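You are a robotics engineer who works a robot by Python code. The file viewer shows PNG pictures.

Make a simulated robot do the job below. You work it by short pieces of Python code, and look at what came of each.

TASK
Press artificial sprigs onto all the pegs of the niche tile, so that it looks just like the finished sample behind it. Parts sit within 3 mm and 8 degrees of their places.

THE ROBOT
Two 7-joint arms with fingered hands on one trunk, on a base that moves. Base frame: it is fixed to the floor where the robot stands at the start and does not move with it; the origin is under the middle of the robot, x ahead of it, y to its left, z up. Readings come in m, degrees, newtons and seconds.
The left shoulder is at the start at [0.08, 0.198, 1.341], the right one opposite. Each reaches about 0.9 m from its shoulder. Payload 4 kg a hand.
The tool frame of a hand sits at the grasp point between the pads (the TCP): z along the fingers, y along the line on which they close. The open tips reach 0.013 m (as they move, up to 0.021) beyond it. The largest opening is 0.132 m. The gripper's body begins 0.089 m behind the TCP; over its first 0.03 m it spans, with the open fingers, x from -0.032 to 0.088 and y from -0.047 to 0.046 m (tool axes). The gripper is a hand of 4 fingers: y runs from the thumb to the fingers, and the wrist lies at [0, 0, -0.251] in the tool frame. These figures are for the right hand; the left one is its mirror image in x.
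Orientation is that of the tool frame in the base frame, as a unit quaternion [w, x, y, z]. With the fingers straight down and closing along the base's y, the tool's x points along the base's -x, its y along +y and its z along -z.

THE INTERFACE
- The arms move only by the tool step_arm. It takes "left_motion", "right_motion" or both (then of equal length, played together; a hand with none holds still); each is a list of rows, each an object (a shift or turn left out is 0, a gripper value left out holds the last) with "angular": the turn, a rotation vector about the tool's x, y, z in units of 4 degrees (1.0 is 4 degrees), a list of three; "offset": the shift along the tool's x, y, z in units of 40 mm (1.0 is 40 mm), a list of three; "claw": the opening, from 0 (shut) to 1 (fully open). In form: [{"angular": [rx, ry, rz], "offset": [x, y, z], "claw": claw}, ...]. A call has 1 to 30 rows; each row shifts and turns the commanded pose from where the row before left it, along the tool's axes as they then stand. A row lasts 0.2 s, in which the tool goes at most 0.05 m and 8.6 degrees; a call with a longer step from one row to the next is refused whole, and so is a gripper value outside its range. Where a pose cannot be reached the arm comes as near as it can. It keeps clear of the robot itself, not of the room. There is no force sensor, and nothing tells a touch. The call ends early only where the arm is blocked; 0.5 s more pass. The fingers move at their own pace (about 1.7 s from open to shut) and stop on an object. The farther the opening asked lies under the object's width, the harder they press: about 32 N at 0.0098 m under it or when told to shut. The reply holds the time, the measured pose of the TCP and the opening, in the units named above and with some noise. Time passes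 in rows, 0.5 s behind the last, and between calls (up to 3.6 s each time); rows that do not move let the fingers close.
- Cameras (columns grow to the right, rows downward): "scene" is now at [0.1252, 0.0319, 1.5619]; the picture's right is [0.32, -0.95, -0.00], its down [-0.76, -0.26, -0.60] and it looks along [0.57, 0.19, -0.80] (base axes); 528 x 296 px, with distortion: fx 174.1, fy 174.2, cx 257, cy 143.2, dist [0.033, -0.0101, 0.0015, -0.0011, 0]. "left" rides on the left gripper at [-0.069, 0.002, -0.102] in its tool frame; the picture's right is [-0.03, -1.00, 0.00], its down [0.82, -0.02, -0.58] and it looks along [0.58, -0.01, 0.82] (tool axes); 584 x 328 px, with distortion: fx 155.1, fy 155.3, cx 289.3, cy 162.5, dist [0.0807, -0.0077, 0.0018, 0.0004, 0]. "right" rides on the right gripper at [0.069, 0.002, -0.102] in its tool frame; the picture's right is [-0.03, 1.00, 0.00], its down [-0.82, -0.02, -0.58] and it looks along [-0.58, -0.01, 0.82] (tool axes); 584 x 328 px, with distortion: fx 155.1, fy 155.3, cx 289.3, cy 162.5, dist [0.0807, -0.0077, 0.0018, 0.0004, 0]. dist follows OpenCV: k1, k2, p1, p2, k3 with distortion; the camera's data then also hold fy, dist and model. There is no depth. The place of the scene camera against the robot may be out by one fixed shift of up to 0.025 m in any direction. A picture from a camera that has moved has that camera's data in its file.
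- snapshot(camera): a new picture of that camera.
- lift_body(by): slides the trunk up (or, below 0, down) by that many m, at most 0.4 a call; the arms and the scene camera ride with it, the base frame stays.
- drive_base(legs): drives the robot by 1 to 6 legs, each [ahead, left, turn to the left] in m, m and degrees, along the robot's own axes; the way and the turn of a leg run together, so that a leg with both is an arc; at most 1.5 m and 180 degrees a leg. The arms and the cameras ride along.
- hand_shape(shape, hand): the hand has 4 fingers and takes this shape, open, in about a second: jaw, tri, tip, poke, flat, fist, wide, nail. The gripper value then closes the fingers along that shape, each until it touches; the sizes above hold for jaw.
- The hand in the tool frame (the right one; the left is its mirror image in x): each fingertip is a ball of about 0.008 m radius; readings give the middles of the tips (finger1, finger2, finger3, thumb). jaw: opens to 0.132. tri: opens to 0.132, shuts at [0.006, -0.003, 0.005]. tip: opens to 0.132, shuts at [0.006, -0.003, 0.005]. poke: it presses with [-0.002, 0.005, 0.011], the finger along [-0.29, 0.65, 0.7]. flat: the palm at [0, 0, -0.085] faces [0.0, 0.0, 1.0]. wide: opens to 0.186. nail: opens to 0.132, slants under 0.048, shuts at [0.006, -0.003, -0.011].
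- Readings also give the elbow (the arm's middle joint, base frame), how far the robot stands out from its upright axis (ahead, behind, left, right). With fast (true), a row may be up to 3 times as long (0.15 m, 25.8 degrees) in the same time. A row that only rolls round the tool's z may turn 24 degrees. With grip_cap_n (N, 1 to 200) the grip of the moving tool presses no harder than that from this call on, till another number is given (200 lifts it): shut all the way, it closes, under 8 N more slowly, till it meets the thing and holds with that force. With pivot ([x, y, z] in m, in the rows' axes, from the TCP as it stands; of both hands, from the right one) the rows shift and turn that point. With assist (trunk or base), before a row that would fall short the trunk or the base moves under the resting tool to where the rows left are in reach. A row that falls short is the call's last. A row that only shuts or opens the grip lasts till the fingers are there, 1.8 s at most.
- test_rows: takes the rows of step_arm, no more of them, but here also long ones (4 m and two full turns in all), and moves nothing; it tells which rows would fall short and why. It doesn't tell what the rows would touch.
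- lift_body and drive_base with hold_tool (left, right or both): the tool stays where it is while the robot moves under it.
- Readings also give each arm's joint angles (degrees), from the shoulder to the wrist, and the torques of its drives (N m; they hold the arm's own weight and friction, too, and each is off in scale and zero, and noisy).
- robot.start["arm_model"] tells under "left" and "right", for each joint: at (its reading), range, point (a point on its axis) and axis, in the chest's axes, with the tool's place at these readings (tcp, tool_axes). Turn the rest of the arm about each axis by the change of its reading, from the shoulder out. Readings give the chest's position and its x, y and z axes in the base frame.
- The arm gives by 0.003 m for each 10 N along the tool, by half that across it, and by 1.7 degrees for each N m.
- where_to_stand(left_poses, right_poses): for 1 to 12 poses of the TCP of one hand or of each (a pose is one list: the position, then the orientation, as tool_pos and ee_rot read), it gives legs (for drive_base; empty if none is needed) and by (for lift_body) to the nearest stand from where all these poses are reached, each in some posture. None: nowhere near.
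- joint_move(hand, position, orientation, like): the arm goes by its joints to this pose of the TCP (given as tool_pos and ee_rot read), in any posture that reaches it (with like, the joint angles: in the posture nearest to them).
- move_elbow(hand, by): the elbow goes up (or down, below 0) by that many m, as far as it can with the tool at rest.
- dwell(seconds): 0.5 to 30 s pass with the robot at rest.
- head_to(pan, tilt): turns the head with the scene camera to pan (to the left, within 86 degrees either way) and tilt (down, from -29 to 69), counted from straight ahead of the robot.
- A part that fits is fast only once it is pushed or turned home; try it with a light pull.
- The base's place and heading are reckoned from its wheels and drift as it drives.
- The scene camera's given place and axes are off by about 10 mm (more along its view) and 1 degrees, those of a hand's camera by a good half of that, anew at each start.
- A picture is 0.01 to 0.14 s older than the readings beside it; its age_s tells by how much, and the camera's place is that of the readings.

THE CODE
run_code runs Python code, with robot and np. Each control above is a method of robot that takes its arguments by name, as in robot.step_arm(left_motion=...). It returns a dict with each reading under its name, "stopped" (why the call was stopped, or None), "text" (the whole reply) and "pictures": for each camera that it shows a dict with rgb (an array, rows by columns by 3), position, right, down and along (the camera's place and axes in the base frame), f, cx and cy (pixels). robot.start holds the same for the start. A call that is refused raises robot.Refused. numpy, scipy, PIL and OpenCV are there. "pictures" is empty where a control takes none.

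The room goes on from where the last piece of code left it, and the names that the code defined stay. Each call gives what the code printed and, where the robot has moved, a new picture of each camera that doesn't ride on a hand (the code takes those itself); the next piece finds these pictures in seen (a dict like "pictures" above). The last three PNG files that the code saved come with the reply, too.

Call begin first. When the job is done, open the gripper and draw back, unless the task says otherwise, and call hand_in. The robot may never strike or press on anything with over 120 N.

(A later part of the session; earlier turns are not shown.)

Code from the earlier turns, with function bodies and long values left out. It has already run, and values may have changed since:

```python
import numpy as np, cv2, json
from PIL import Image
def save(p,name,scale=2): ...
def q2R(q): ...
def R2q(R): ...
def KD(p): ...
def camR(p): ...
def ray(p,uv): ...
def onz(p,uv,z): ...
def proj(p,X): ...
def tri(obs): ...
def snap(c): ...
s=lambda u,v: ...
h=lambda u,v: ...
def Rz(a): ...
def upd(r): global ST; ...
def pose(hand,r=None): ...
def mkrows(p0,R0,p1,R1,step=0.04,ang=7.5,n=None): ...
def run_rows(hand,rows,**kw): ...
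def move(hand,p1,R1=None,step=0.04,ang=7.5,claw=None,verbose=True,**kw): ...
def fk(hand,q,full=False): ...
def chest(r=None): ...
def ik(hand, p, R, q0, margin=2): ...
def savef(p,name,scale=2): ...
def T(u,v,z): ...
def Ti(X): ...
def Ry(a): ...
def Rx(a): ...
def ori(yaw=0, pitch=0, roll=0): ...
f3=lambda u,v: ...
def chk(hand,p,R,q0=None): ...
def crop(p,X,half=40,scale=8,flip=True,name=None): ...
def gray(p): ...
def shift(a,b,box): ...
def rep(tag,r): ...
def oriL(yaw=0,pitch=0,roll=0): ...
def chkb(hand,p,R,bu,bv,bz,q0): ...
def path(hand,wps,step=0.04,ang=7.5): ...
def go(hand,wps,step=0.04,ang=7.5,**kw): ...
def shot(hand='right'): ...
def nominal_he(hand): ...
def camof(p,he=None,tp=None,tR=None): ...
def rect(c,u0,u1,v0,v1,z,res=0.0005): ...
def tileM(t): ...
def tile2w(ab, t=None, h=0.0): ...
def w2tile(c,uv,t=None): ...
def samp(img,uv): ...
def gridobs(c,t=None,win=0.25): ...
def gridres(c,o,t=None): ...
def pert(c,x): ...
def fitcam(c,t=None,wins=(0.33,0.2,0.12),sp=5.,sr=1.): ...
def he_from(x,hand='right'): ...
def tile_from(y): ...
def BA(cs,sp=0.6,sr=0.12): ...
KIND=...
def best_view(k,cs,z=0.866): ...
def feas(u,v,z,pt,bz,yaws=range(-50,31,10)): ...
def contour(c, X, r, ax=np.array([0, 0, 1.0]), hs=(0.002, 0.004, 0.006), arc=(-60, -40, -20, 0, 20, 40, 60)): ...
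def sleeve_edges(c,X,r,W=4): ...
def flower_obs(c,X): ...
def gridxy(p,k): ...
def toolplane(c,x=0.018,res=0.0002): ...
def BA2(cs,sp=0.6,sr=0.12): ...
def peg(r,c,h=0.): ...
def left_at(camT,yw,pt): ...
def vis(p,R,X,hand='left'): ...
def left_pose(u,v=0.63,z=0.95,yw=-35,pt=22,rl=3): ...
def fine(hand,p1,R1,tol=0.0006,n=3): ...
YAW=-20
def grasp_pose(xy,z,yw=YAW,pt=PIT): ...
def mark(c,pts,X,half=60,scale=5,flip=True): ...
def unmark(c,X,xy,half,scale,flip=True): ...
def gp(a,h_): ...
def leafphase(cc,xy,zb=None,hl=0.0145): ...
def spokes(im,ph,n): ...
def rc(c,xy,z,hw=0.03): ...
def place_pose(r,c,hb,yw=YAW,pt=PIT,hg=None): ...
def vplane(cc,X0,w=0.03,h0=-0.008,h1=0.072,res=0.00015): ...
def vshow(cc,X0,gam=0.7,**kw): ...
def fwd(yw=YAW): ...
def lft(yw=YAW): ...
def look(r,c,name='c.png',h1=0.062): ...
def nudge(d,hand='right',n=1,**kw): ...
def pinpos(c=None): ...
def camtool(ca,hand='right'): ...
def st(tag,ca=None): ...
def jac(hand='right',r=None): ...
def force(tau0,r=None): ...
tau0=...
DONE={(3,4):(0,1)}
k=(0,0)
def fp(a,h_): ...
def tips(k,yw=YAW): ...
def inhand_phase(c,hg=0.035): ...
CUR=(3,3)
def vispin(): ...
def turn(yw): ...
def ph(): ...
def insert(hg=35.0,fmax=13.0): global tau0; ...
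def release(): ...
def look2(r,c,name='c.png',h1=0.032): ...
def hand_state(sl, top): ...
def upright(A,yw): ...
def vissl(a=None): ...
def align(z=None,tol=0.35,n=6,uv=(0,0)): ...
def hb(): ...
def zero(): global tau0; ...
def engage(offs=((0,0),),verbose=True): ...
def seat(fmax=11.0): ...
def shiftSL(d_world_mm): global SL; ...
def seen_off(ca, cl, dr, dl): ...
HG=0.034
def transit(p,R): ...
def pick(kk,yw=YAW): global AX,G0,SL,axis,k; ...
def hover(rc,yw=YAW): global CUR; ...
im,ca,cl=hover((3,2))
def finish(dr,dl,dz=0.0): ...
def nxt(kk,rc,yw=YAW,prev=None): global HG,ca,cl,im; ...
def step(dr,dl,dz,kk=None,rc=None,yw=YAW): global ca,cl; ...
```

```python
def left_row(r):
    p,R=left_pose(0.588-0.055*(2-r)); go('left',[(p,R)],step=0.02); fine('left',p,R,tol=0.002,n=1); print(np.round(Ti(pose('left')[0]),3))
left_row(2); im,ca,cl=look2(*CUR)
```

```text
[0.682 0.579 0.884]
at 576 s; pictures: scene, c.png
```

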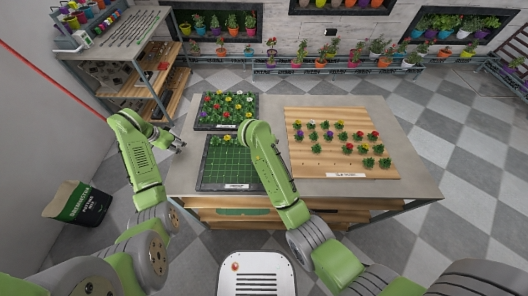

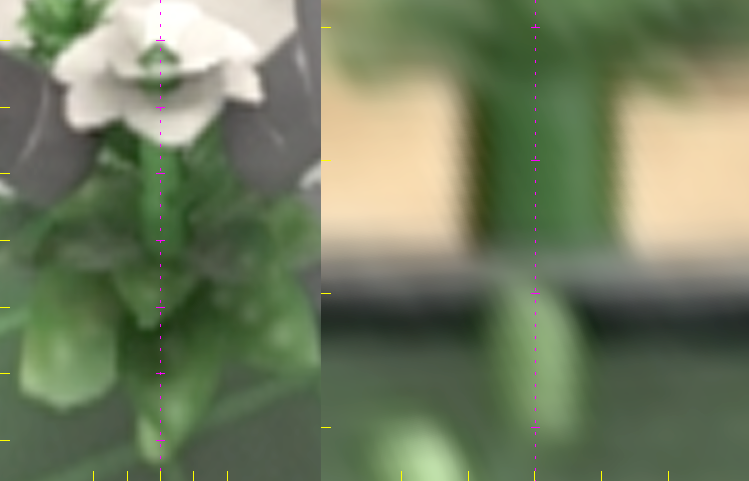

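```python
step(0.4,0.4,0,(1,1),(2,3))
```

```text
in-hand fix [-0.05 -0.25]
try [0. 0.] (array([-0.3, -0.3, 12.8]), 75, 5)
down [(4.3, 1.0), (1.5, 1.1), (1.6, 1.3), (1.5, 3.3), (1.6, 6.3), (1.6, 9.5), (1.6, 12.3)] F [-3.1 -2.3 12.3] vis [0.3 1.1 0.1]
pull [(1.8, 4.7), (1.9, 2.3), (1.6, 1.0), (2.0, -1.2), (0.7, -3.9)] FAST
repress [-3.6 -2.2 10.5] rest [-1.4 -0.8  2.7] 1.5
pick (1, 1) G err [-0.6 -1.1 -0.1] ([[-0.7, 15.1, 36.2], [-1.1, -17.2, 36.0]], [5.0, -8.3])
phase [-10.7   1.3] [[18.5, 16.2, 5.0], [19.1, -16.1, 5.0]]
hover (2, 3) (array([-0.2,  0.2, 14.2]), 95, 1)
at 616 s; pictures: scene, hover.png, placed.png
```

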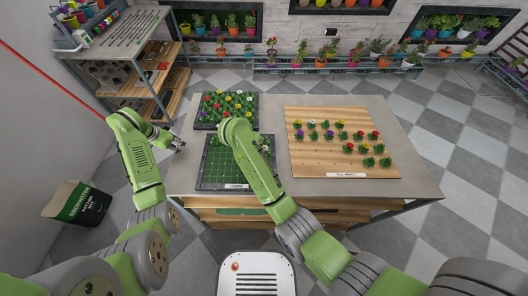

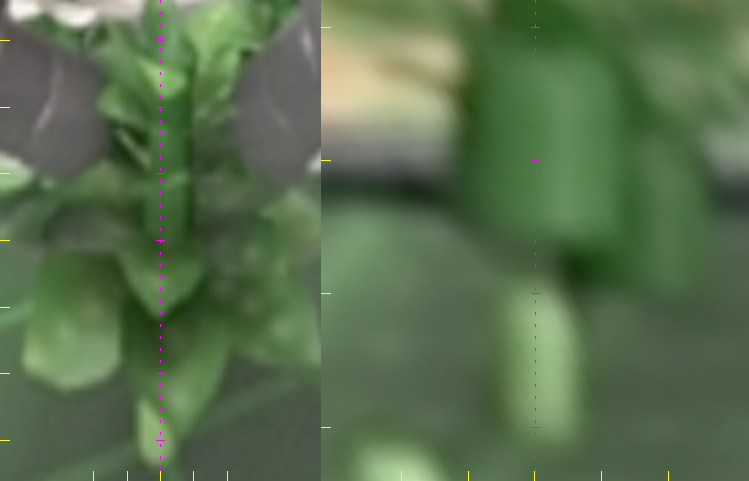

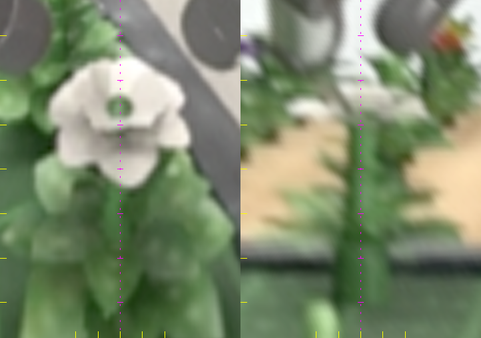

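```python
step(1.6,0.2,0.5,(1,4),(2,2))
```

```text
in-hand fix [ 0.32 -2.02]
try [0. 0.] (array([-0.5, -0.4, 12.3]), 100, 5)
down [(3.8, -0.2), (2.1, 0.8), (-0.3, 1.4), (-0.7, 5.7), (-0.7, 6.9), (0.6, 10.9), (0.4, 12.1)] F [ 0.8  0.2 12.1] vis [ 0.9  0.9 -1.3]
pull [(0.8, 3.6), (0.9, 1.5), (0.1, 0.8), (0.4, -1.5), (0.2, -3.1)] FAST
repress [ 3.1 -0.2  8.5] rest [1.5 1.  3.6] 0.6
pick (1, 4) Y err [0.2 0.2 0.7] ([[1.0, 20.1, 33.3], [-0.6, -16.0, 34.1]], [8.0, -5.2])
phase [-6.9  1.8] [[18.2, 15.7, 5.3], [18.9, -17.7, 5.1]]
hover (2, 2) (array([-0.2, -0.2, 14.3]), 114, 2)
at 661 s; pictures: scene, hover.png, placed.png
```

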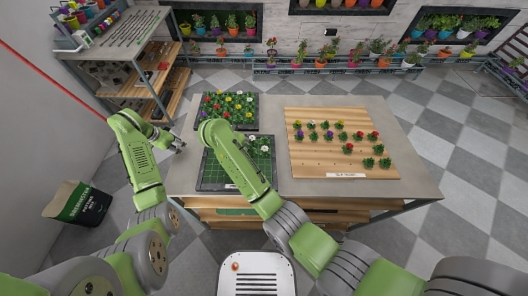

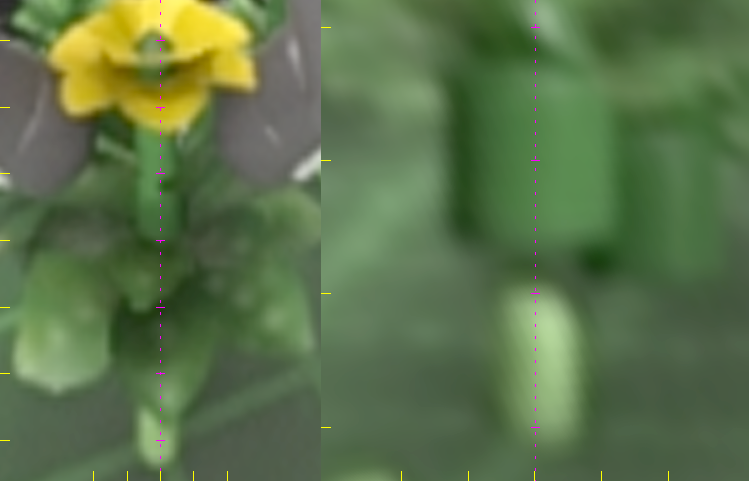

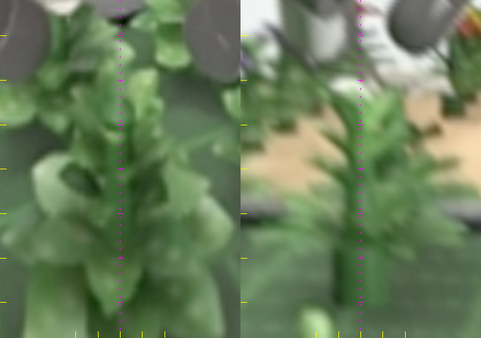

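```python
step(0.3,-0.55,0.3,(0,4),(2,1))
```

```text
in-hand fix [ 0.82 -0.45]
try [0. 0.] (array([ 0.2, -0.2, 12.6]), 121, 2)
down [(2.6, -0.3), (0.6, 0.3), (0.5, 2.9), (0.4, 6.6), (-0.7, 7.6), (-0.7, 12.1)] F [-2.7 -3.  12.1] vis [ 0.6  0.5 -0. ]
pull [(-0.6, 1.3), (-0.3, 1.8), (-0.4, 0.5), (1.6, -2.6)] FAST
repress [-1.7 -0.3  9.8] rest [-1.1  1.9  2.1] 1.5
pick (0, 4) G err [-0.3  0.2  0.4] ([[-0.8, 16.7, 37.3], [-1.7, -15.9, 36.1]], [5.7, -6.6])
phase [-19.2   1.8] [[18.2, 16.6, 4.5], [19.5, -16.0, 5.1]]
right at [0.6596 0.3589 0.9818] err mm [-5.3  0.2 -1.3] deg [-0.38 -0.09  0.34] []
hover (2, 1) (array([-0.1, -0.3, 14.2]), 114, 2)
at 702 s; pictures: scene, hover.png, placed.png
```

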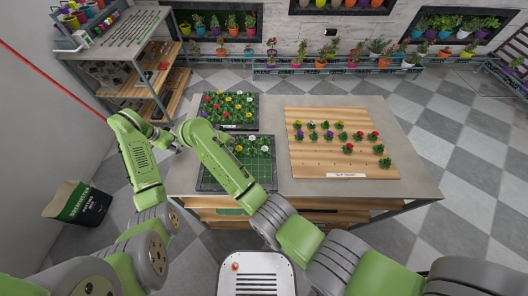

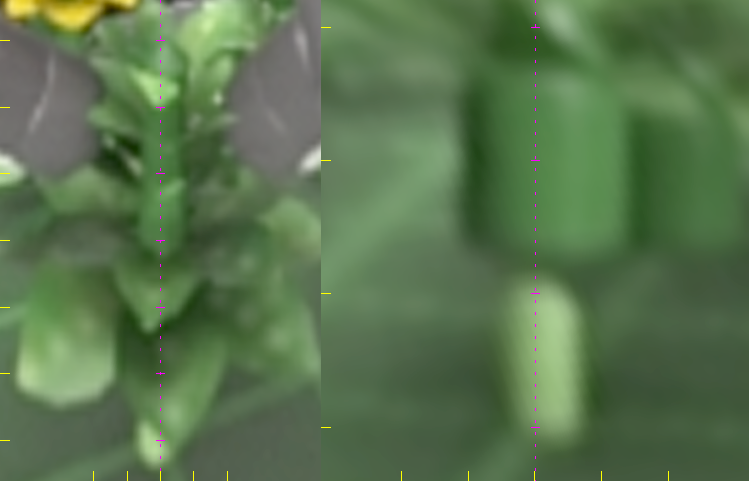

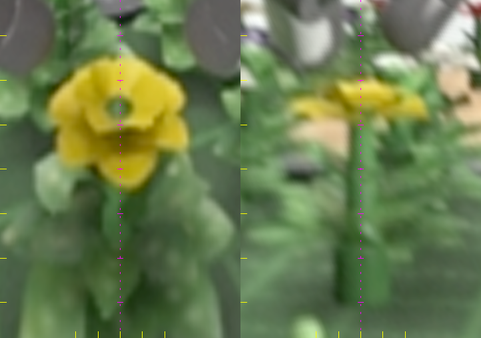

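```python
step(0.85,0.5,0.3,(1,3),(2,0))
```

```text
in-hand fix [-0.23 -0.37]
try [0. 0.] (array([-0.2,  0.2, 13. ]), 117, 1)
down [(3.8, 0.6), (1.9, -0.1), (0.0, 0.9), (-0.2, 3.6), (-1.0, 7.1), (-1.4, 8.7), (-0.5, 9.6), (-0.8, 11.4)] F [ 1.3 -0.9 11.4] vis [ 0.4  0.5 -1.5]
pull [(-0.3, 5.7), (-0.4, 3.5), (-0.1, 1.3), (0.1, -0.1), (0.3, -2.0), (0.6, -3.3)] FAST
repress [ 0.1 -2.6 10.8] rest [ 2.6 -0.3  2.8] -0.2
pick (1, 3) R err [-0.7  0.4  0.5] ([[-1.5, 19.2, 34.9], [-1.5, -18.4, 33.9]], [7.3, -5.7])
phase [-6.   2.1] [[18.3, 18.7, 4.1], [18.6, -18.9, 4.8]]
hover (2, 0) (array([ 0.2,  0.9, 14.8]), 102, 2)
at 745 s; pictures: scene, hover.png, placed.png
```

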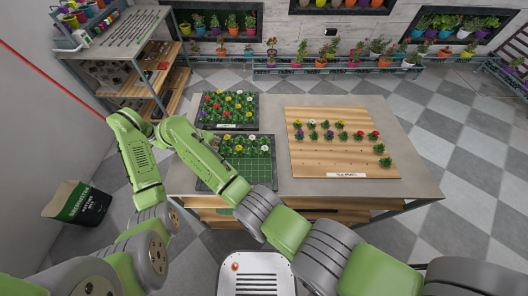

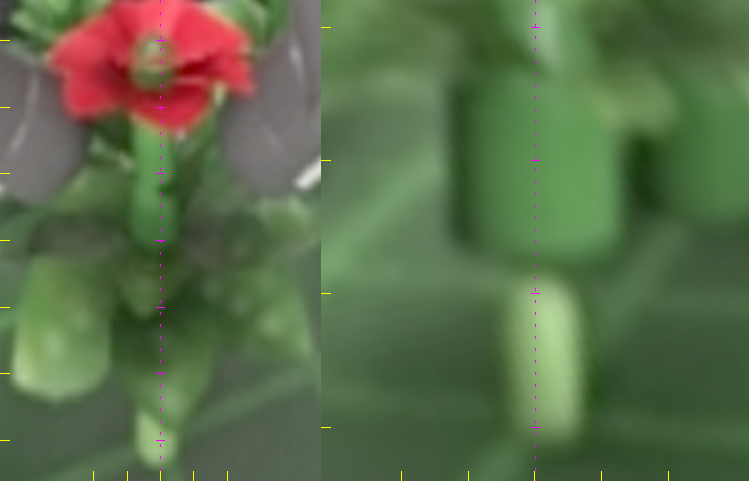

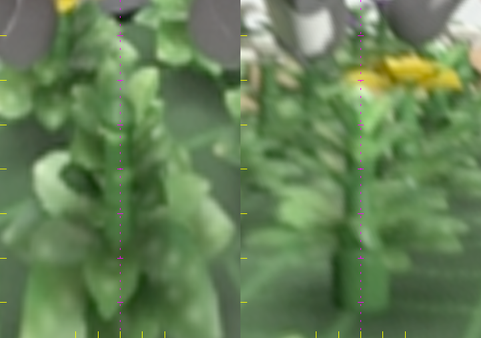

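```python
ok,out=finish(-0.6,-0.4,0)
if ok:
    left_row(1); nxt((0,5),(1,4),prev=out)
else:
    Image.fromarray(out[0]).save('c.png'); ca,cl=out[1:]
```

```text
in-hand fix [ 0.31 -0.17]
try [0. 0.] (array([ 0.2, -0. , 12.2]), 110, 2)
down [(2.9, 0.4), (1.5, -0.5), (0.2, 1.1), (-0.0, 4.0), (0.1, 8.0), (0.1, 11.4)] F [-2.9 -2.7 11.4] vis [0.2 0.9 0.4]
pull [(0.1, 3.3), (0.2, 1.1), (0.3, -0.0), (1.4, -1.0), (1.5, -4.4)] FAST
repress [-1.4 -3.   8.4] rest [-1.9 -1.3  4.6] 0.9
[0.625 0.578 0.884]
right at [ 0.6267 -0.3162  0.9749] err mm [-1.3 -4.2 -3. ] deg [0.59 0.21 0.08] []
pick (0, 5) G err [ 1.2 -0.8  1.6] ([[0.9, 16.1, 38.7], [0.2, -15.7, 38.0]], [5.6, -6.6])
phase None [[18.0, 16.4, 4.3], [18.9, -15.4, 4.7]]
hover (1, 4) (array([ 0.2,  0.2, 13.4]), 93, 2)
at 790 s; pictures: scene, hover.png, placed.png
```

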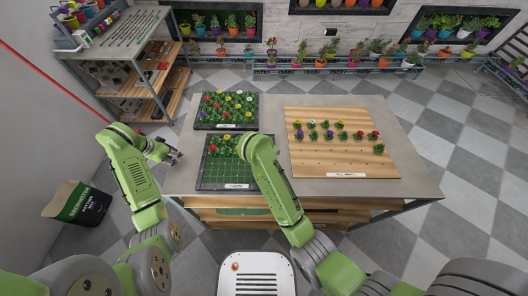

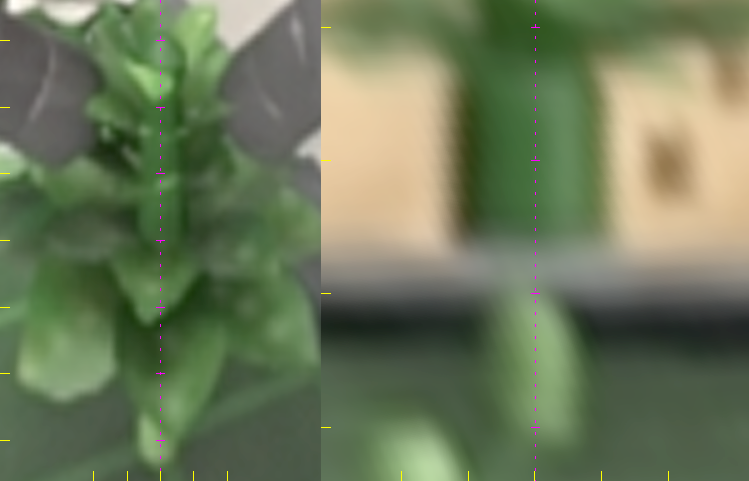

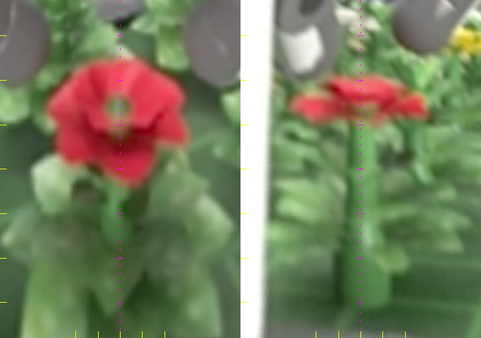

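```python
step(0.6,-0.5,0.3,(3,0),(1,3))
```

```text
in-hand fix [ 0.47 -1.14]
try [0. 0.] (array([-0.2,  0.1, 11.6]), 97, 4)
down [(4.4, 0.7), (1.3, 0.4), (-0.3, -1.0), (-0.8, 4.0), (-0.6, 6.8), (-0.9, 9.3), (-1.1, 11.5)] F [-1.5 -1.8 11.5] vis [ 0.5  0.2 -2.2]
pull [(-0.8, 1.0), (-0.4, 0.3), (-0.4, 0.6), (-1.0, -1.9), (0.2, -4.8)] FAST
repress [-0.7 -1.5  9.5] rest [ 1.2 -0.6  2.3] -0.3
right at [0.83   0.0321 0.9351] err mm [4.5 1.5 0.2] deg [-0.39 -0.3   0.07] []
pick (3, 0) Y err [ 1.6 -0.3 -1.1] ([[1.4, 18.9, 32.3], [1.6, -18.6, 33.3]], [6.5, -6.5])
phase [-8.7  1.8] [[18.4, 18.6, 5.3], [17.9, -17.6, 4.5]]
hover (1, 3) (array([ 0.4,  0.5, 13.3]), 128, 2)
at 828 s; pictures: scene, hover.png, placed.png
```

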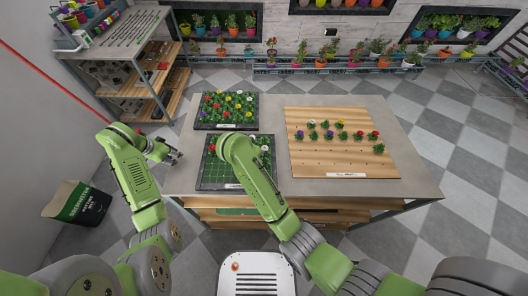

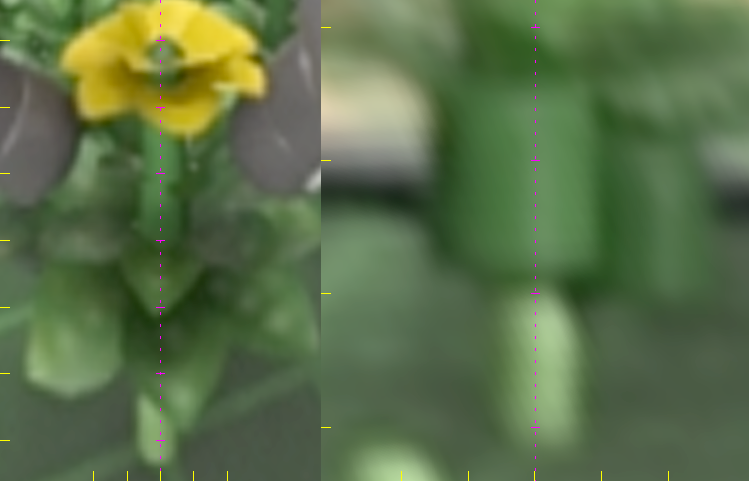

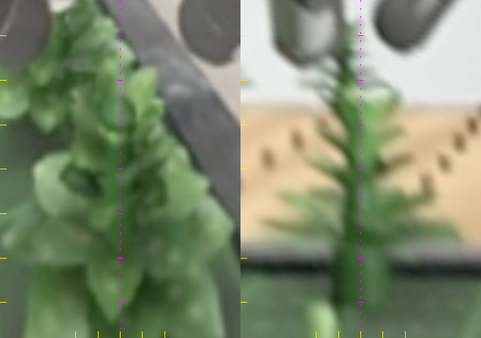

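```python
step(0.45,-1.55,-0.4,(2,1),(1,2))
```

```text
in-hand fix [ 1.36 -1.69]
try [0. 0.] (array([ 0.6, -0.4, 12.5]), 117, 5)
down [(4.2, 1.0), (1.3, 0.7), (-0.1, 0.3), (0.0, 4.1), (-0.1, 9.8), (1.0, 11.6)] F [-3.9 -1.9 11.6] vis [-0.3  0.9  0.2]
pull [(1.0, 1.1), (1.3, -1.0), (1.3, -2.2)] FAST
repress [-0.3 -0.4 10.1] rest [0.8 2.7 1.7] 0.6
pick (2, 1) G err [-0.1 -0.  -0.1] ([[-0.4, 16.2, 37.2], [-0.1, -16.0, 36.5]], [5.5, -5.9])
phase [-13.5   1.4] [[17.8, 16.4, 4.3], [17.9, -15.8, 5.0]]
hover (1, 2) (array([ 0. ,  0. , 14.2]), 128, 1)
at 865 s; pictures: scene, hover.png, placed.png
```

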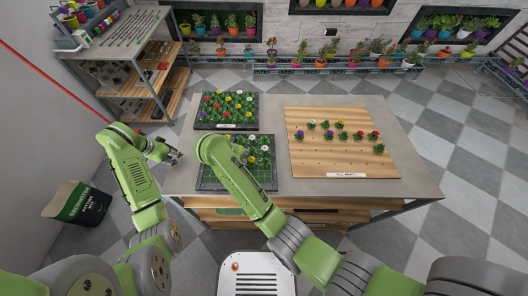

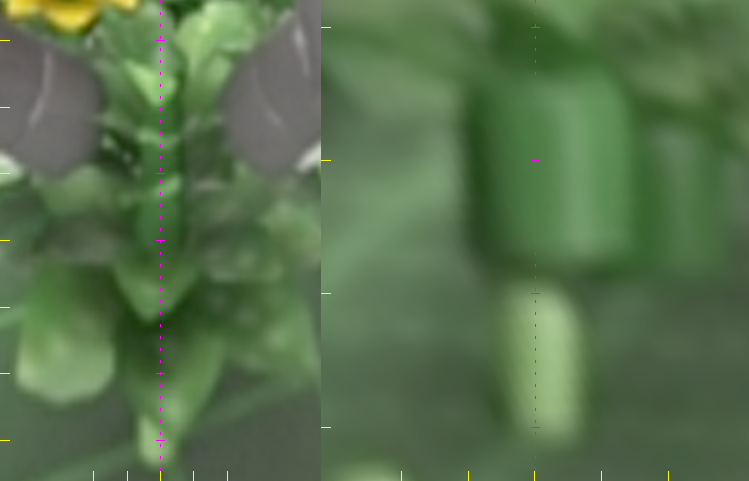

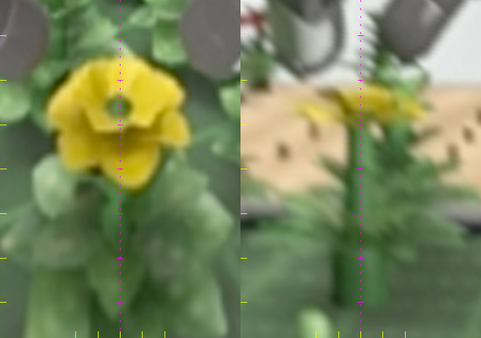

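```python
step(0.5,0.9,-0.4,(2,4),(1,1))
```

```text
in-hand fix [-0.89 -0.23]
try [0. 0.] (array([-0. , -0.2, 12.9]), 128, 1)
down [(5.1, 0.6), (2.4, 1.1), (0.5, 2.0), (0.7, 3.9), (0.2, 7.9), (-1.0, 10.7), (-1.2, 11.3)] F [-3.8 -2.6 11.3] vis [-1.1  0.9 -0.8]
pull [(-0.4, 4.1), (-0.2, 3.2), (0.1, 0.6), (2.4, -0.9)] NOT FAST
repress [-2.8 -1.7  9.5] rest [-1.4 -0.4  2.3] 0.7
at 879 s; pictures: scene, c.png
```

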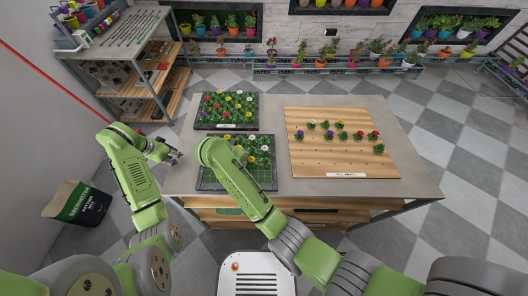

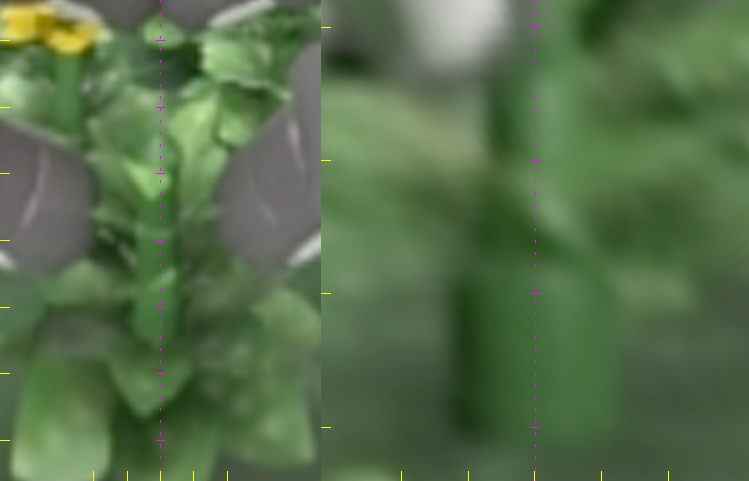

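```python
log=[];ok=False
for i in range(7):
    nudge([0,0,0.0009]); F=force(tau0); v,m=vissl(); log.append((round(float(v[2]),1),round(float(F[2]),1)))
    if F[2]<-2.3: ok=True;break
    if v[2]>3.5: break
print(log,ok); im1=look2(*CUR,None)[0]
for i in range(8):
    F=force(tau0)
    if F[2]>8: break
    nudge([0,0,-min(0.004,max(0.001,(9.5-F[2])/2000))],n=2)
nudge([0,0,max(0,(F[2]-1.5))/1.9/1000],n=2); print('repress',np.round(F,1),np.round(force(tau0),1))
Image.fromarray(im1).save('c.png')
```

```text
[(0.4, 0.5), (0.5, 0.6), (0.8, -2.8)] True
repress [-2.8  0.4 10.1] [-2.1 -0.6  3.5]
at 883 s; pictures: scene, c.png
```

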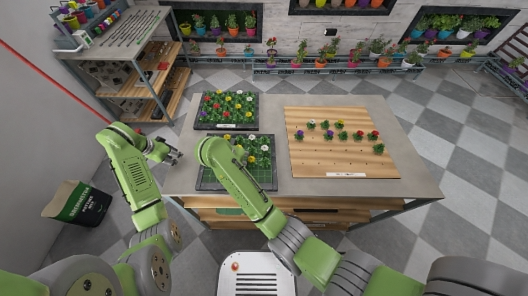

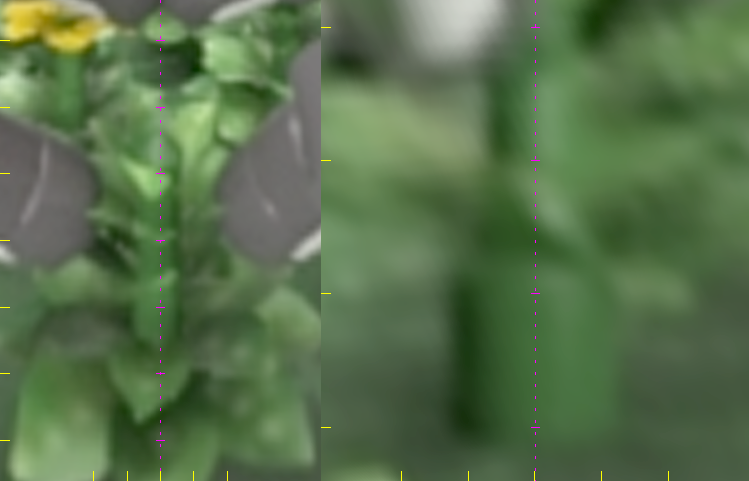

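```python
def seat(fmax=11.0):
    log=[]
    for i in range(16):
        F=force(tau0)
        if F[2]>fmax: break
        nudge([0,0,-0.002 if F[2]<fmax-3 else -0.0012]); F=force(tau0); log.append((round(float(hb()),1),round(float(F[2]),1)))
    v,m=vissl(); print('down',log,'F',np.round(F,1),'vis',np.round(v,1)); hs=v[2]
    if F[2]<fmax-2 or v[2]<-3.0 or v[2]>2.5: print('ODD seat',hs); nudge([0,0,max(0,F[2]-2)/2000],n=2); return False
    nudge([0,0,F[2]/1.7/1000*0.8],n=3); log=[]; ok=False
    for i in range(9):
        F=force(tau0); h_=vissl()[0][2]; log.append((round(float(h_),1),round(float(F[2]),1)))
        if F[2]<-2.2: ok=True; break
        if h_>hs+4: break
        nudge([0,0,0.0009])
    print('pull',log,'FAST' if ok else 'NOT FAST')
    for i in range(8):
        F=force(tau0)
        if F[2]>8: break
        nudge([0,0,-min(0.004,max(0.001,(9.5-F[2])/2000))],n=2)
    nudge([0,0,max(0,(F[2]-1.5))/1.9/1000],n=2); print('repress',np.round(F,1),'rest',np.round(force(tau0),1),round(hb(),1))
    return ok
out=release(); DONE[CUR]=k
nxt((2,4),(1,1),prev=out)
```

```text
pick (2, 4) R err [0.1 0.  0.5] ([[-0.3, 15.8, 35.8], [-0.3, -17.2, 35.1]], [5.3, -6.5])
phase [-14.2   2.4] [[17.6, 15.9, 3.6], [17.8, -17.1, 4.0]]
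hover (1, 1) (array([ 0.3, -0.3, 13.3]), 116, 2)
at 911 s; pictures: scene, hover.png, placed.png
```

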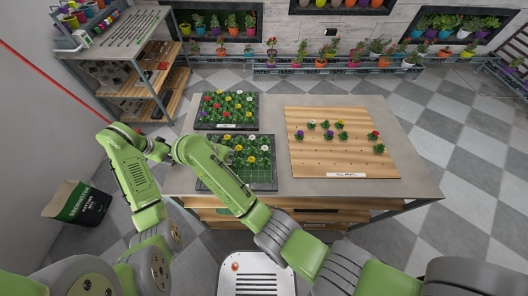

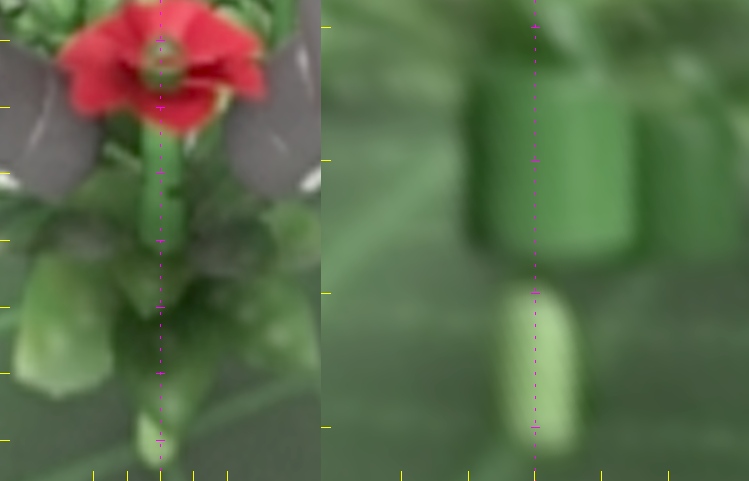

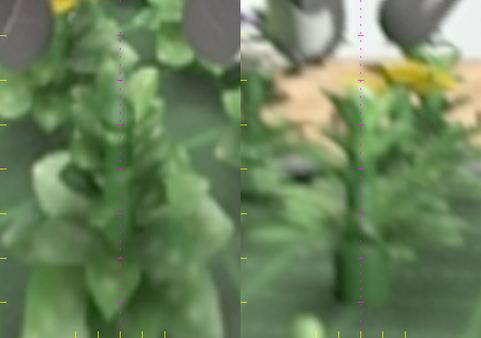

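```python
step(0.7,1.1,0.4,(2,3),(1,0))
```

```text
in-hand fix [-1.33 -0.06]
try [0. 0.] (array([ 0.1, -0.3, 11.9]), 107, 5)
down [(4.3, 0.5), (3.0, 1.2), (-0.1, 0.2), (-0.7, 3.7), (-0.8, 6.8), (-1.0, 12.7)] F [-2.  -2.7 12.7] vis [-0.3  1.1 -0.9]
pull [(-0.6, 2.3), (-0.4, 0.0), (-0.0, -1.8), (0.3, -4.6)] FAST
repress [-2.3 -1.1  8.4] rest [-2.4 -1.7  5.4] 0.3
pick (2, 3) G err [-0.5  0.2 -0.2] ([[-0.3, 15.8, 36.7], [-1.0, -15.5, 36.5]], [6.6, -4.6])
phase [-11.6   1.9] [[17.8, 15.7, 5.1], [18.4, -15.6, 4.7]]
hover (1, 0) (array([-0.4, -0.3, 13.5]), 99, 2)
at 957 s; pictures: scene, hover.png, placed.png
```

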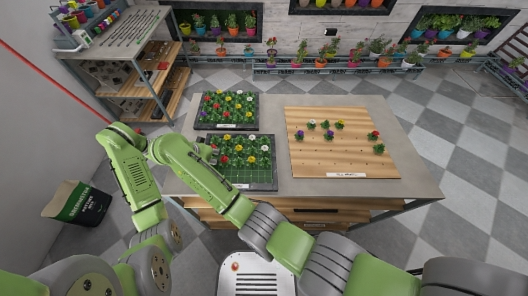

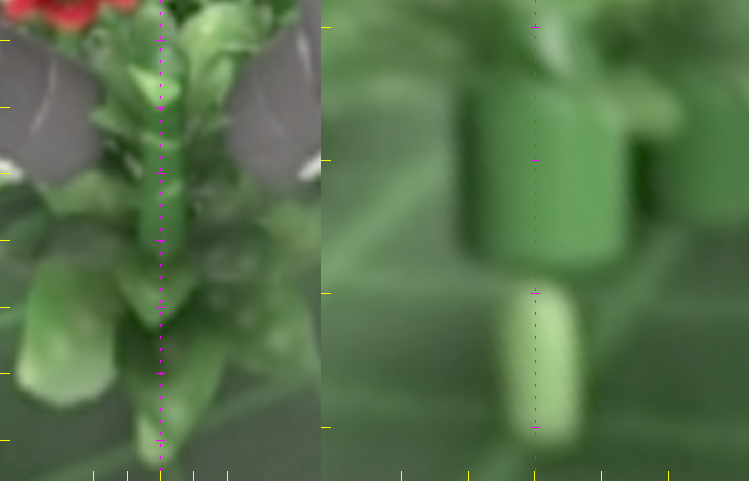

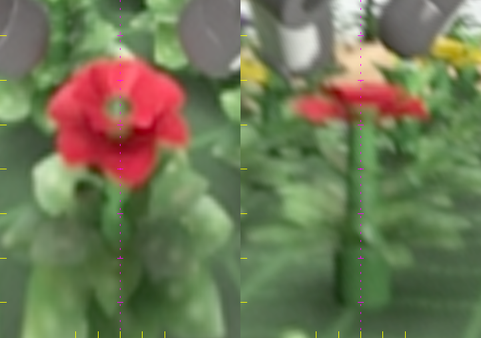

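```python
ok,out=finish(0.85,0.4,0.4)
if ok:
    HG=0.0335; pick((3,3)); left_row(0); im,ca,cl=hover((0,4))
    Image.fromarray(im).save('hover.png'); Image.fromarray(out).resize((out.shape[1]*2//3,out.shape[0]*2//3),Image.LANCZOS).save('placed.png')
else:
    Image.fromarray(out[0]).save('c.png'); ca,cl=out[1:]
```

```text
in-hand fix [ 0.19 -0.58]
try [0. 0.] (array([-0.2,  0.3, 12.8]), 111, 3)
down [(2.7, -0.7), (0.6, 0.7), (0.3, 2.8), (0.0, 5.4), (-0.6, 8.4), (-0.8, 10.7), (-1.0, 12.3)] F [ 1.  -2.9 12.3] vis [ 0.1  0.4 -0.9]
pull [(-0.1, 2.3), (-0.2, 3.2), (-0.2, 0.2), (0.4, -1.3), (1.0, -3.7)] FAST
repress [ 0.  -2.2 10.6] rest [2.  0.7 3. ] 0.9
pick (3, 3) Y err [-0.9  1.4 -1.6] ([[-0.6, 20.5, 32.7], [-1.3, -16.7, 32.2]], [7.9, -6.4])
phase [-10.2   1.2] [[17.3, 19.4, 4.7], [18.0, -17.8, 5.2]]
[0.571 0.579 0.884]
hover (0, 4) (array([ 0. , -0.3, 13.6]), 87, 2)
at 1003 s; pictures: scene, hover.png, placed.png
```

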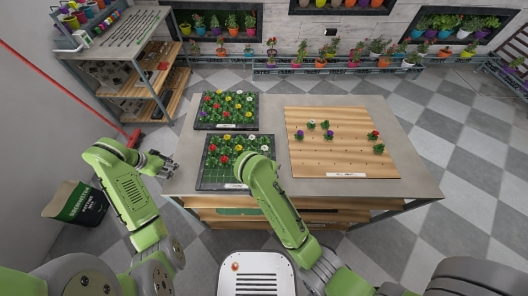

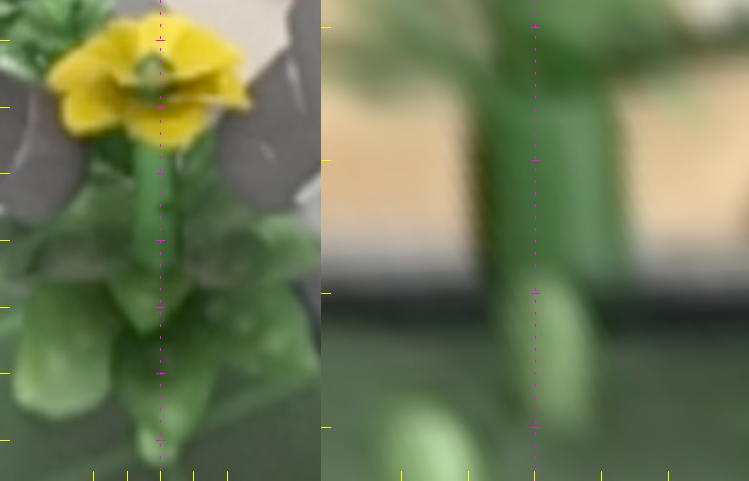

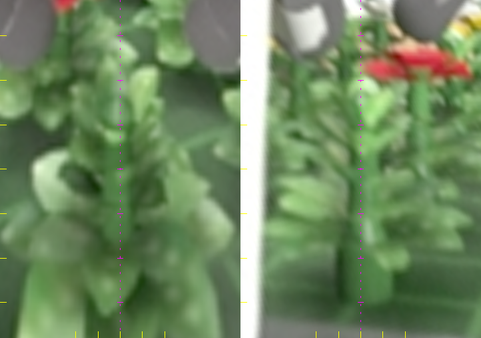

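```python
step(-0.2,0.5,-2.4,(1,5),(0,3))
```

```text
in-hand fix [-0.57  0.62]
try [0. 0.] (array([ 0.4, -0.1, 12.4]), 89, 5)
down [(3.8, -0.1), (1.7, 1.6), (0.2, 1.2), (-0.0, 5.8), (-0.0, 6.9), (-0.1, 12.5)] F [-4.6 -2.3 12.5] vis [-0.1  0.7 -0.3]
pull [(-0.1, 2.4), (0.1, -1.1), (0.7, -2.6)] FAST
repress [-0.3 -0.3 10. ] rest [-1.2 -0.7  3.1] 0.1
right at [ 0.7019 -0.3136  0.9752] err mm [ 5.6 -1.5 -2.7] deg [ 0.47 -0.25  0.41] []
pick (1, 5) G err [-0.   0.1  0.5] ([[0.3, 16.3, 37.9], [-0.9, -16.7, 36.1]], [5.2, -7.5])
phase None [[17.5, 16.2, 4.5], [19.1, -16.8, 5.3]]
hover (0, 3) (array([ 0.4, -0.1, 13.2]), 95, 2)
at 1044 s; pictures: scene, hover.png, placed.png
```

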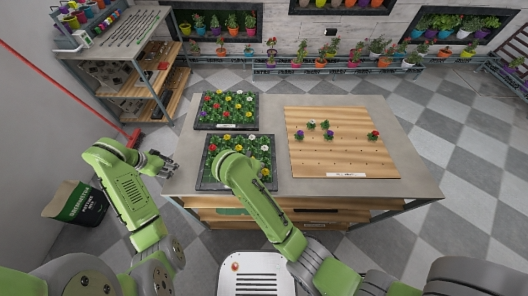

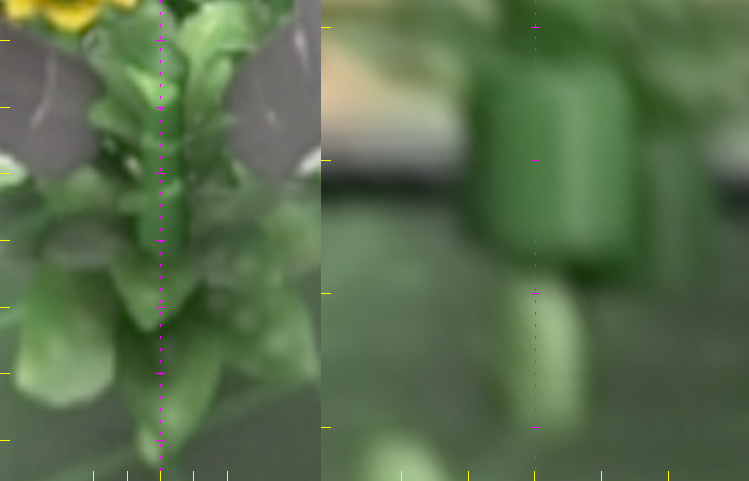

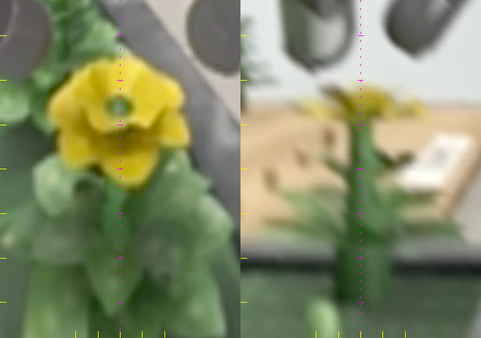

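```python
step(0.85,0.75,0.0,(2,5),(0,2))
```

```text
in-hand fix [-1.07 -0.85]
try [0. 0.] (array([-0.2,  0.4, 11.7]), 97, 5)
down [(4.0, 0.7), (2.9, -0.2), (-1.8, -0.2), (-0.6, 3.9), (-1.0, 7.6), (-1.5, 9.8), (-1.7, 11.6)] F [ 0.  -3.  11.6] vis [ 0.2  0.6 -2. ]
pull [(-0.9, 2.0), (-0.9, 3.0), (-0.7, 0.7), (-0.3, -1.8), (0.1, -2.2)] FAST
repress [ 2.5 -1.3  8.8] rest [ 1.8 -1.   3.6] -0.7
pick (2, 5) R err [ 0.2 -0.1  0.7] ([[-0.2, 17.9, 35.0], [0.4, -15.5, 33.9]], [6.6, -7.9])
phase [-18.1   1.8] [[17.9, 17.5, 4.3], [17.9, -15.9, 5.5]]
hover (0, 2) (array([-0.2,  0.1, 12.7]), 82, 1)
at 1088 s; pictures: scene, hover.png, placed.png
```

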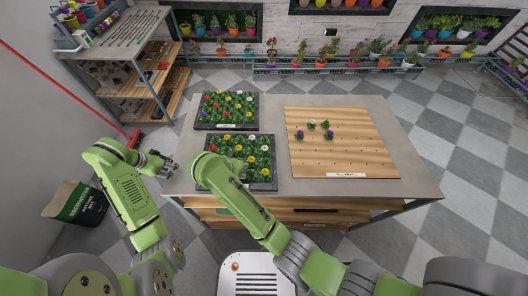

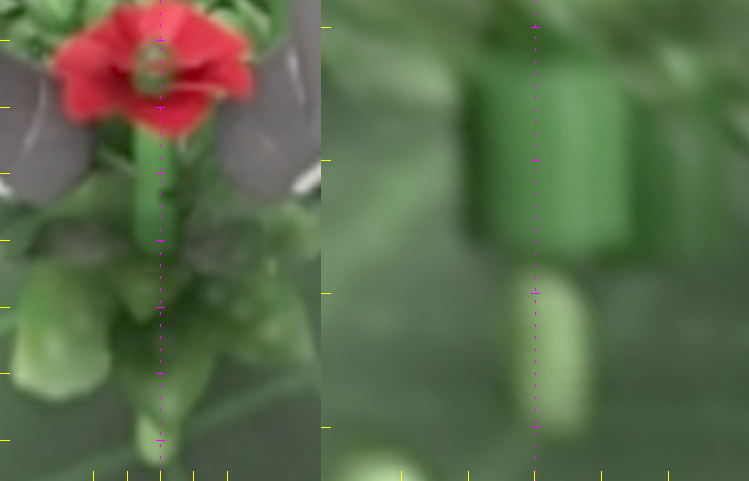

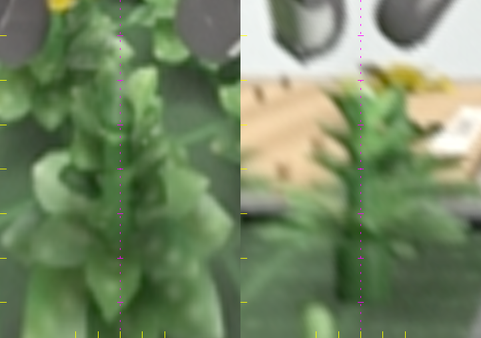

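```python
step(-0.25,0.0,0.2,(3,2),(0,1))
```

```text
in-hand fix [-0.01  0.29]
try [0. 0.] (array([-0.1,  0.3, 13. ]), 84, 0)
down [(2.8, 0.6), (0.8, 0.8), (0.7, 2.0), (0.2, 6.0), (-0.1, 9.9), (-0.3, 11.2)] F [ 0.7 -0.7 11.2] vis [-0.4  0.7 -0.5]
pull [(-0.5, 3.3), (-0.4, -0.4), (-0.1, -0.7), (0.5, -3.3)] FAST
repress [-2.5 -2.6 11.1] rest [-2.5 -0.1  2.7] 0.3
pick (3, 2) G err [ 2.3  0.7 -0.4] ([[1.6, 16.8, 36.2], [0.4, -14.8, 36.0]], [7.3, -4.0])
phase [-16.7   2.8] [[18.1, 15.4, 4.8], [19.4, -16.2, 4.3]]
right at [0.5606 0.3603 0.9811] err mm [ 2.6  4.2 -1.1] deg [-0.12 -0.24 -0.1 ] []
hover (0, 1) (array([-0.3,  0.2, 13. ]), 75, 0)
at 1130 s; pictures: scene, hover.png, placed.png
```

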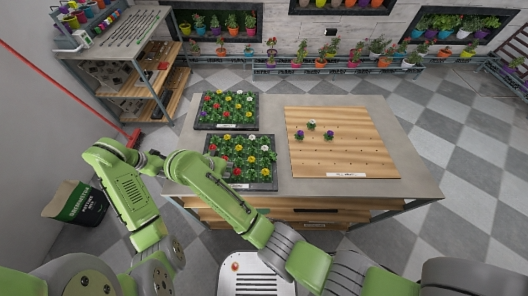

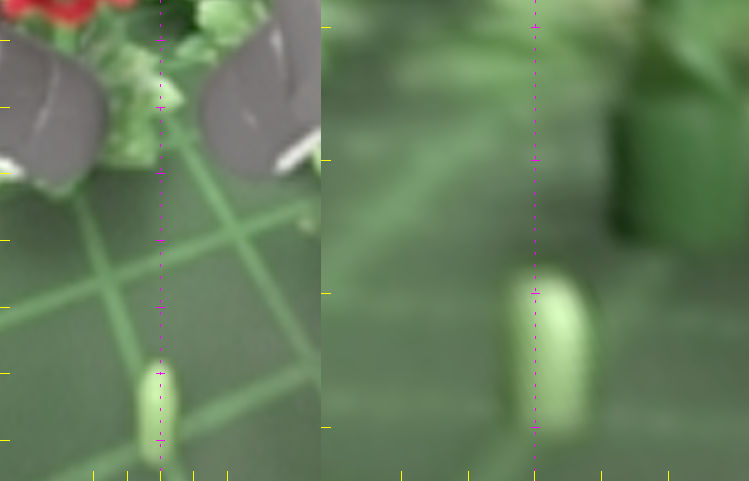

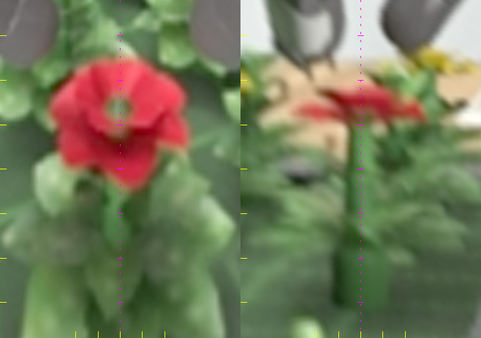

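```python
nudge([0,0,0.075],n=3)
upd(robot.step_arm(right_motion=[{'claw':1.0}]))
go('right',[(T(0.60,0.17,0.99),ori(-5,10))]); A1=shot(); savef(A1,'right.png',3)
S3=snap('scene'); Image.fromarray(S3['rgb']).crop((170,80,420,210)).resize((1250,650),Image.BICUBIC).save('s.png')
```

```text
right at [0.6023 0.1713 0.9938] err mm [2.  1.8 3.8] deg [-0.02 -0.01 -0.21] []
at 1134 s; pictures: scene, right.png, s.png
```

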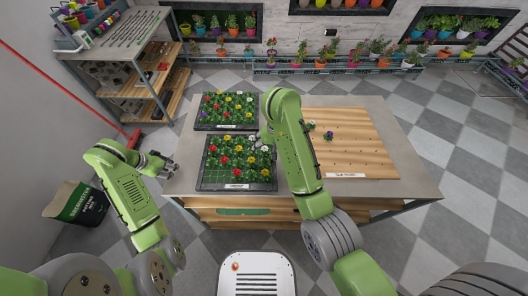

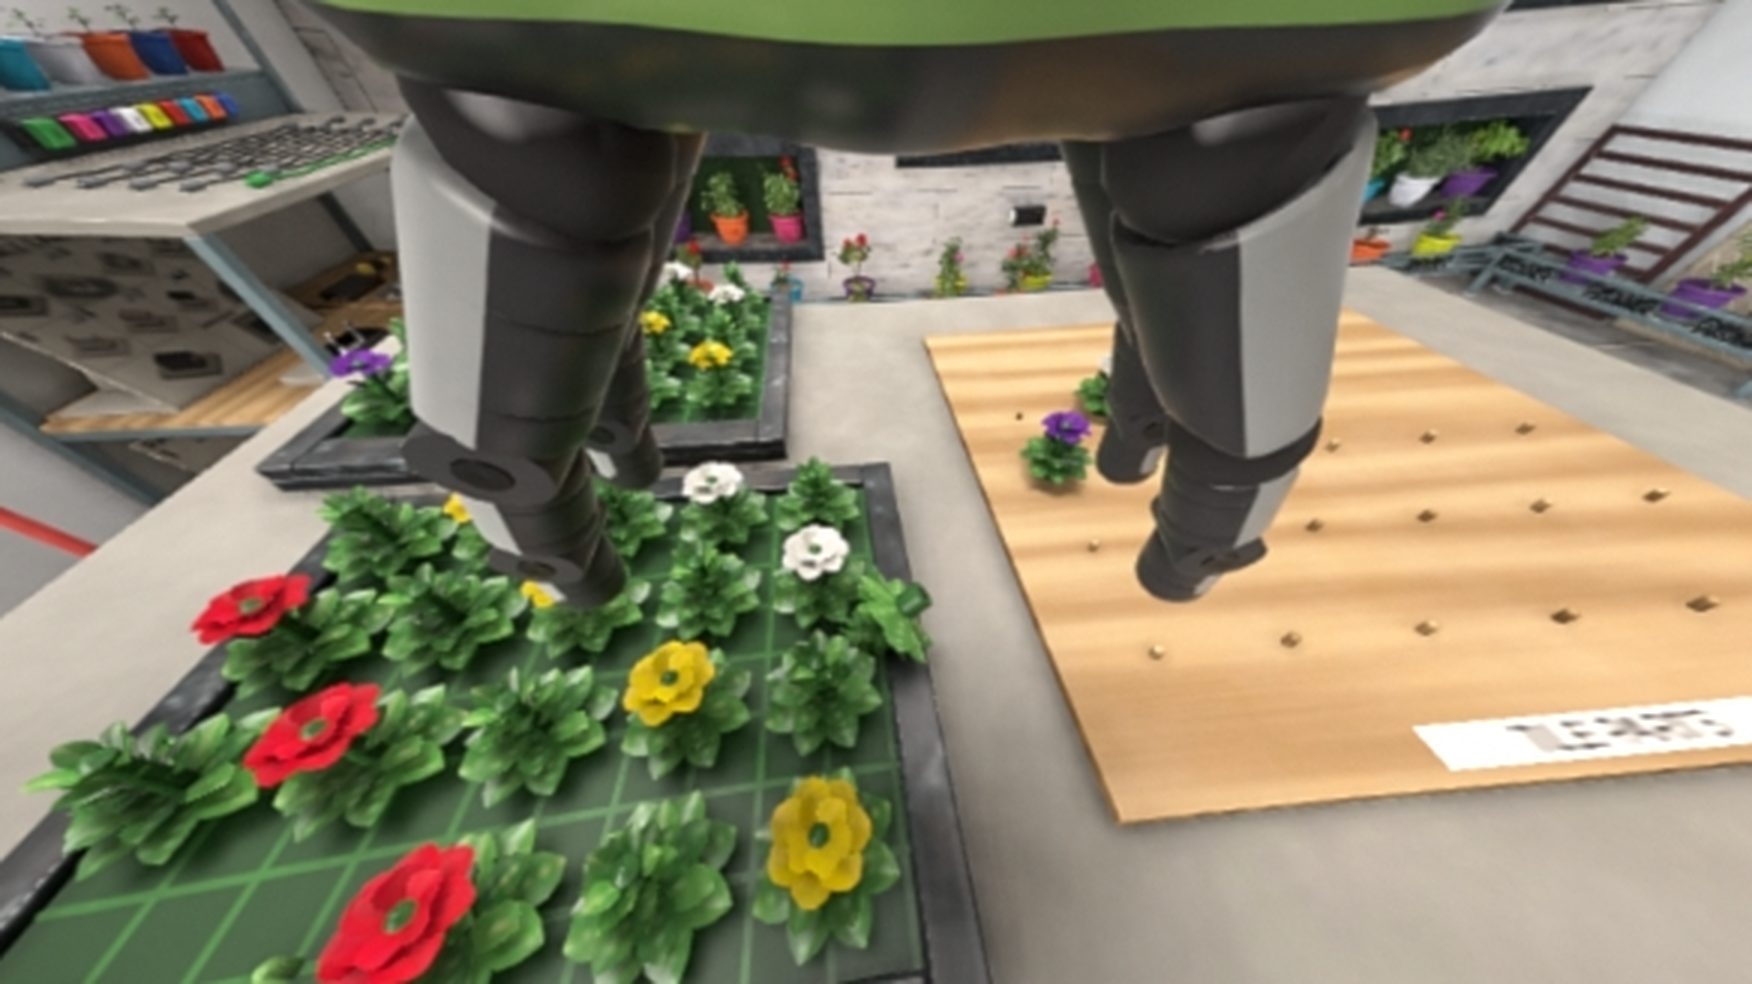

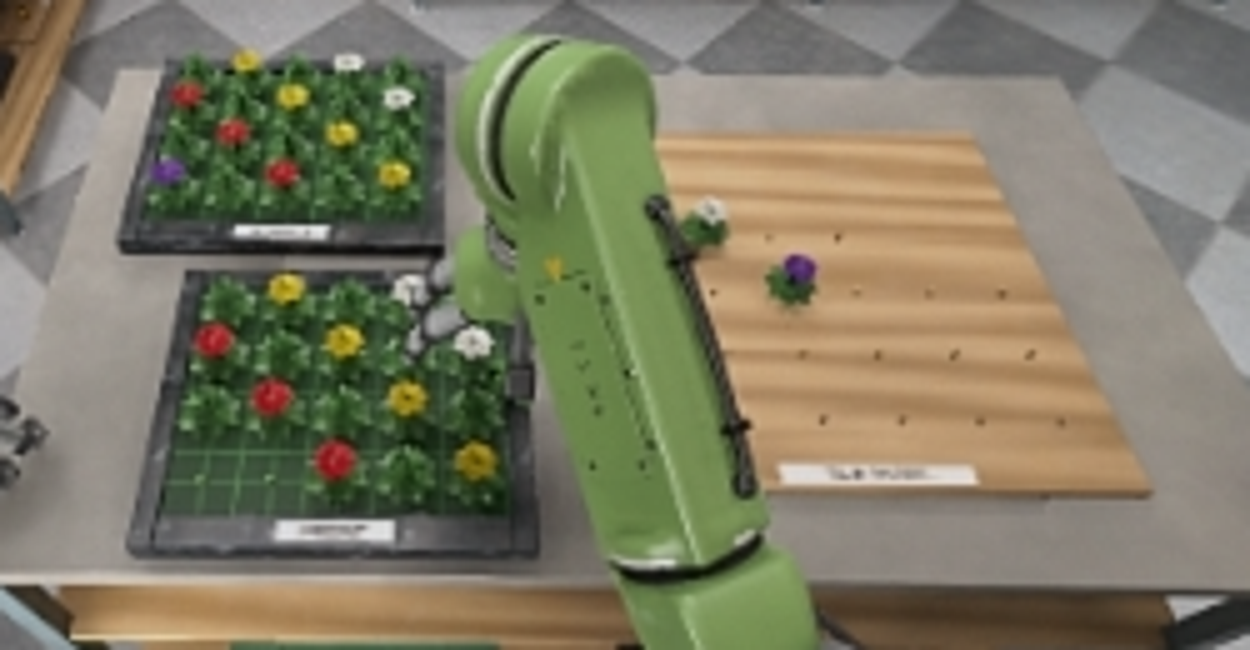

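```python
XD=onz(camof(A1),f3(890,615),0.885)[0]; print(Ti(XD))
V=[]
for (u,v,z,yw,pt) in [(0.67,0.165,0.945,0,-5),(0.60,0.15,0.95,5,25),(0.61,0.11,0.945,50,25),(0.635,0.12,0.945,85,25),(0.62,0.20,0.955,-45,15)]:
    r=go('right',[(T(u,v,z+0.02),ori(yw,pt)),(T(u,v,z),ori(yw,pt))])
    if r is not None: upd(robot.dwell(seconds=0.5)); V.append(shot())
g=[mark(c,[XD],XD,40,7) for c in V]
while len(g)<6: g.append(g[0]*0)
Image.fromarray(np.vstack([np.hstack(g[:3]),np.hstack(g[3:])])).save('c.png')
```

```text
[0.63018608 0.16353902 0.885     ]
at 1148 s; pictures: scene, c.png
```

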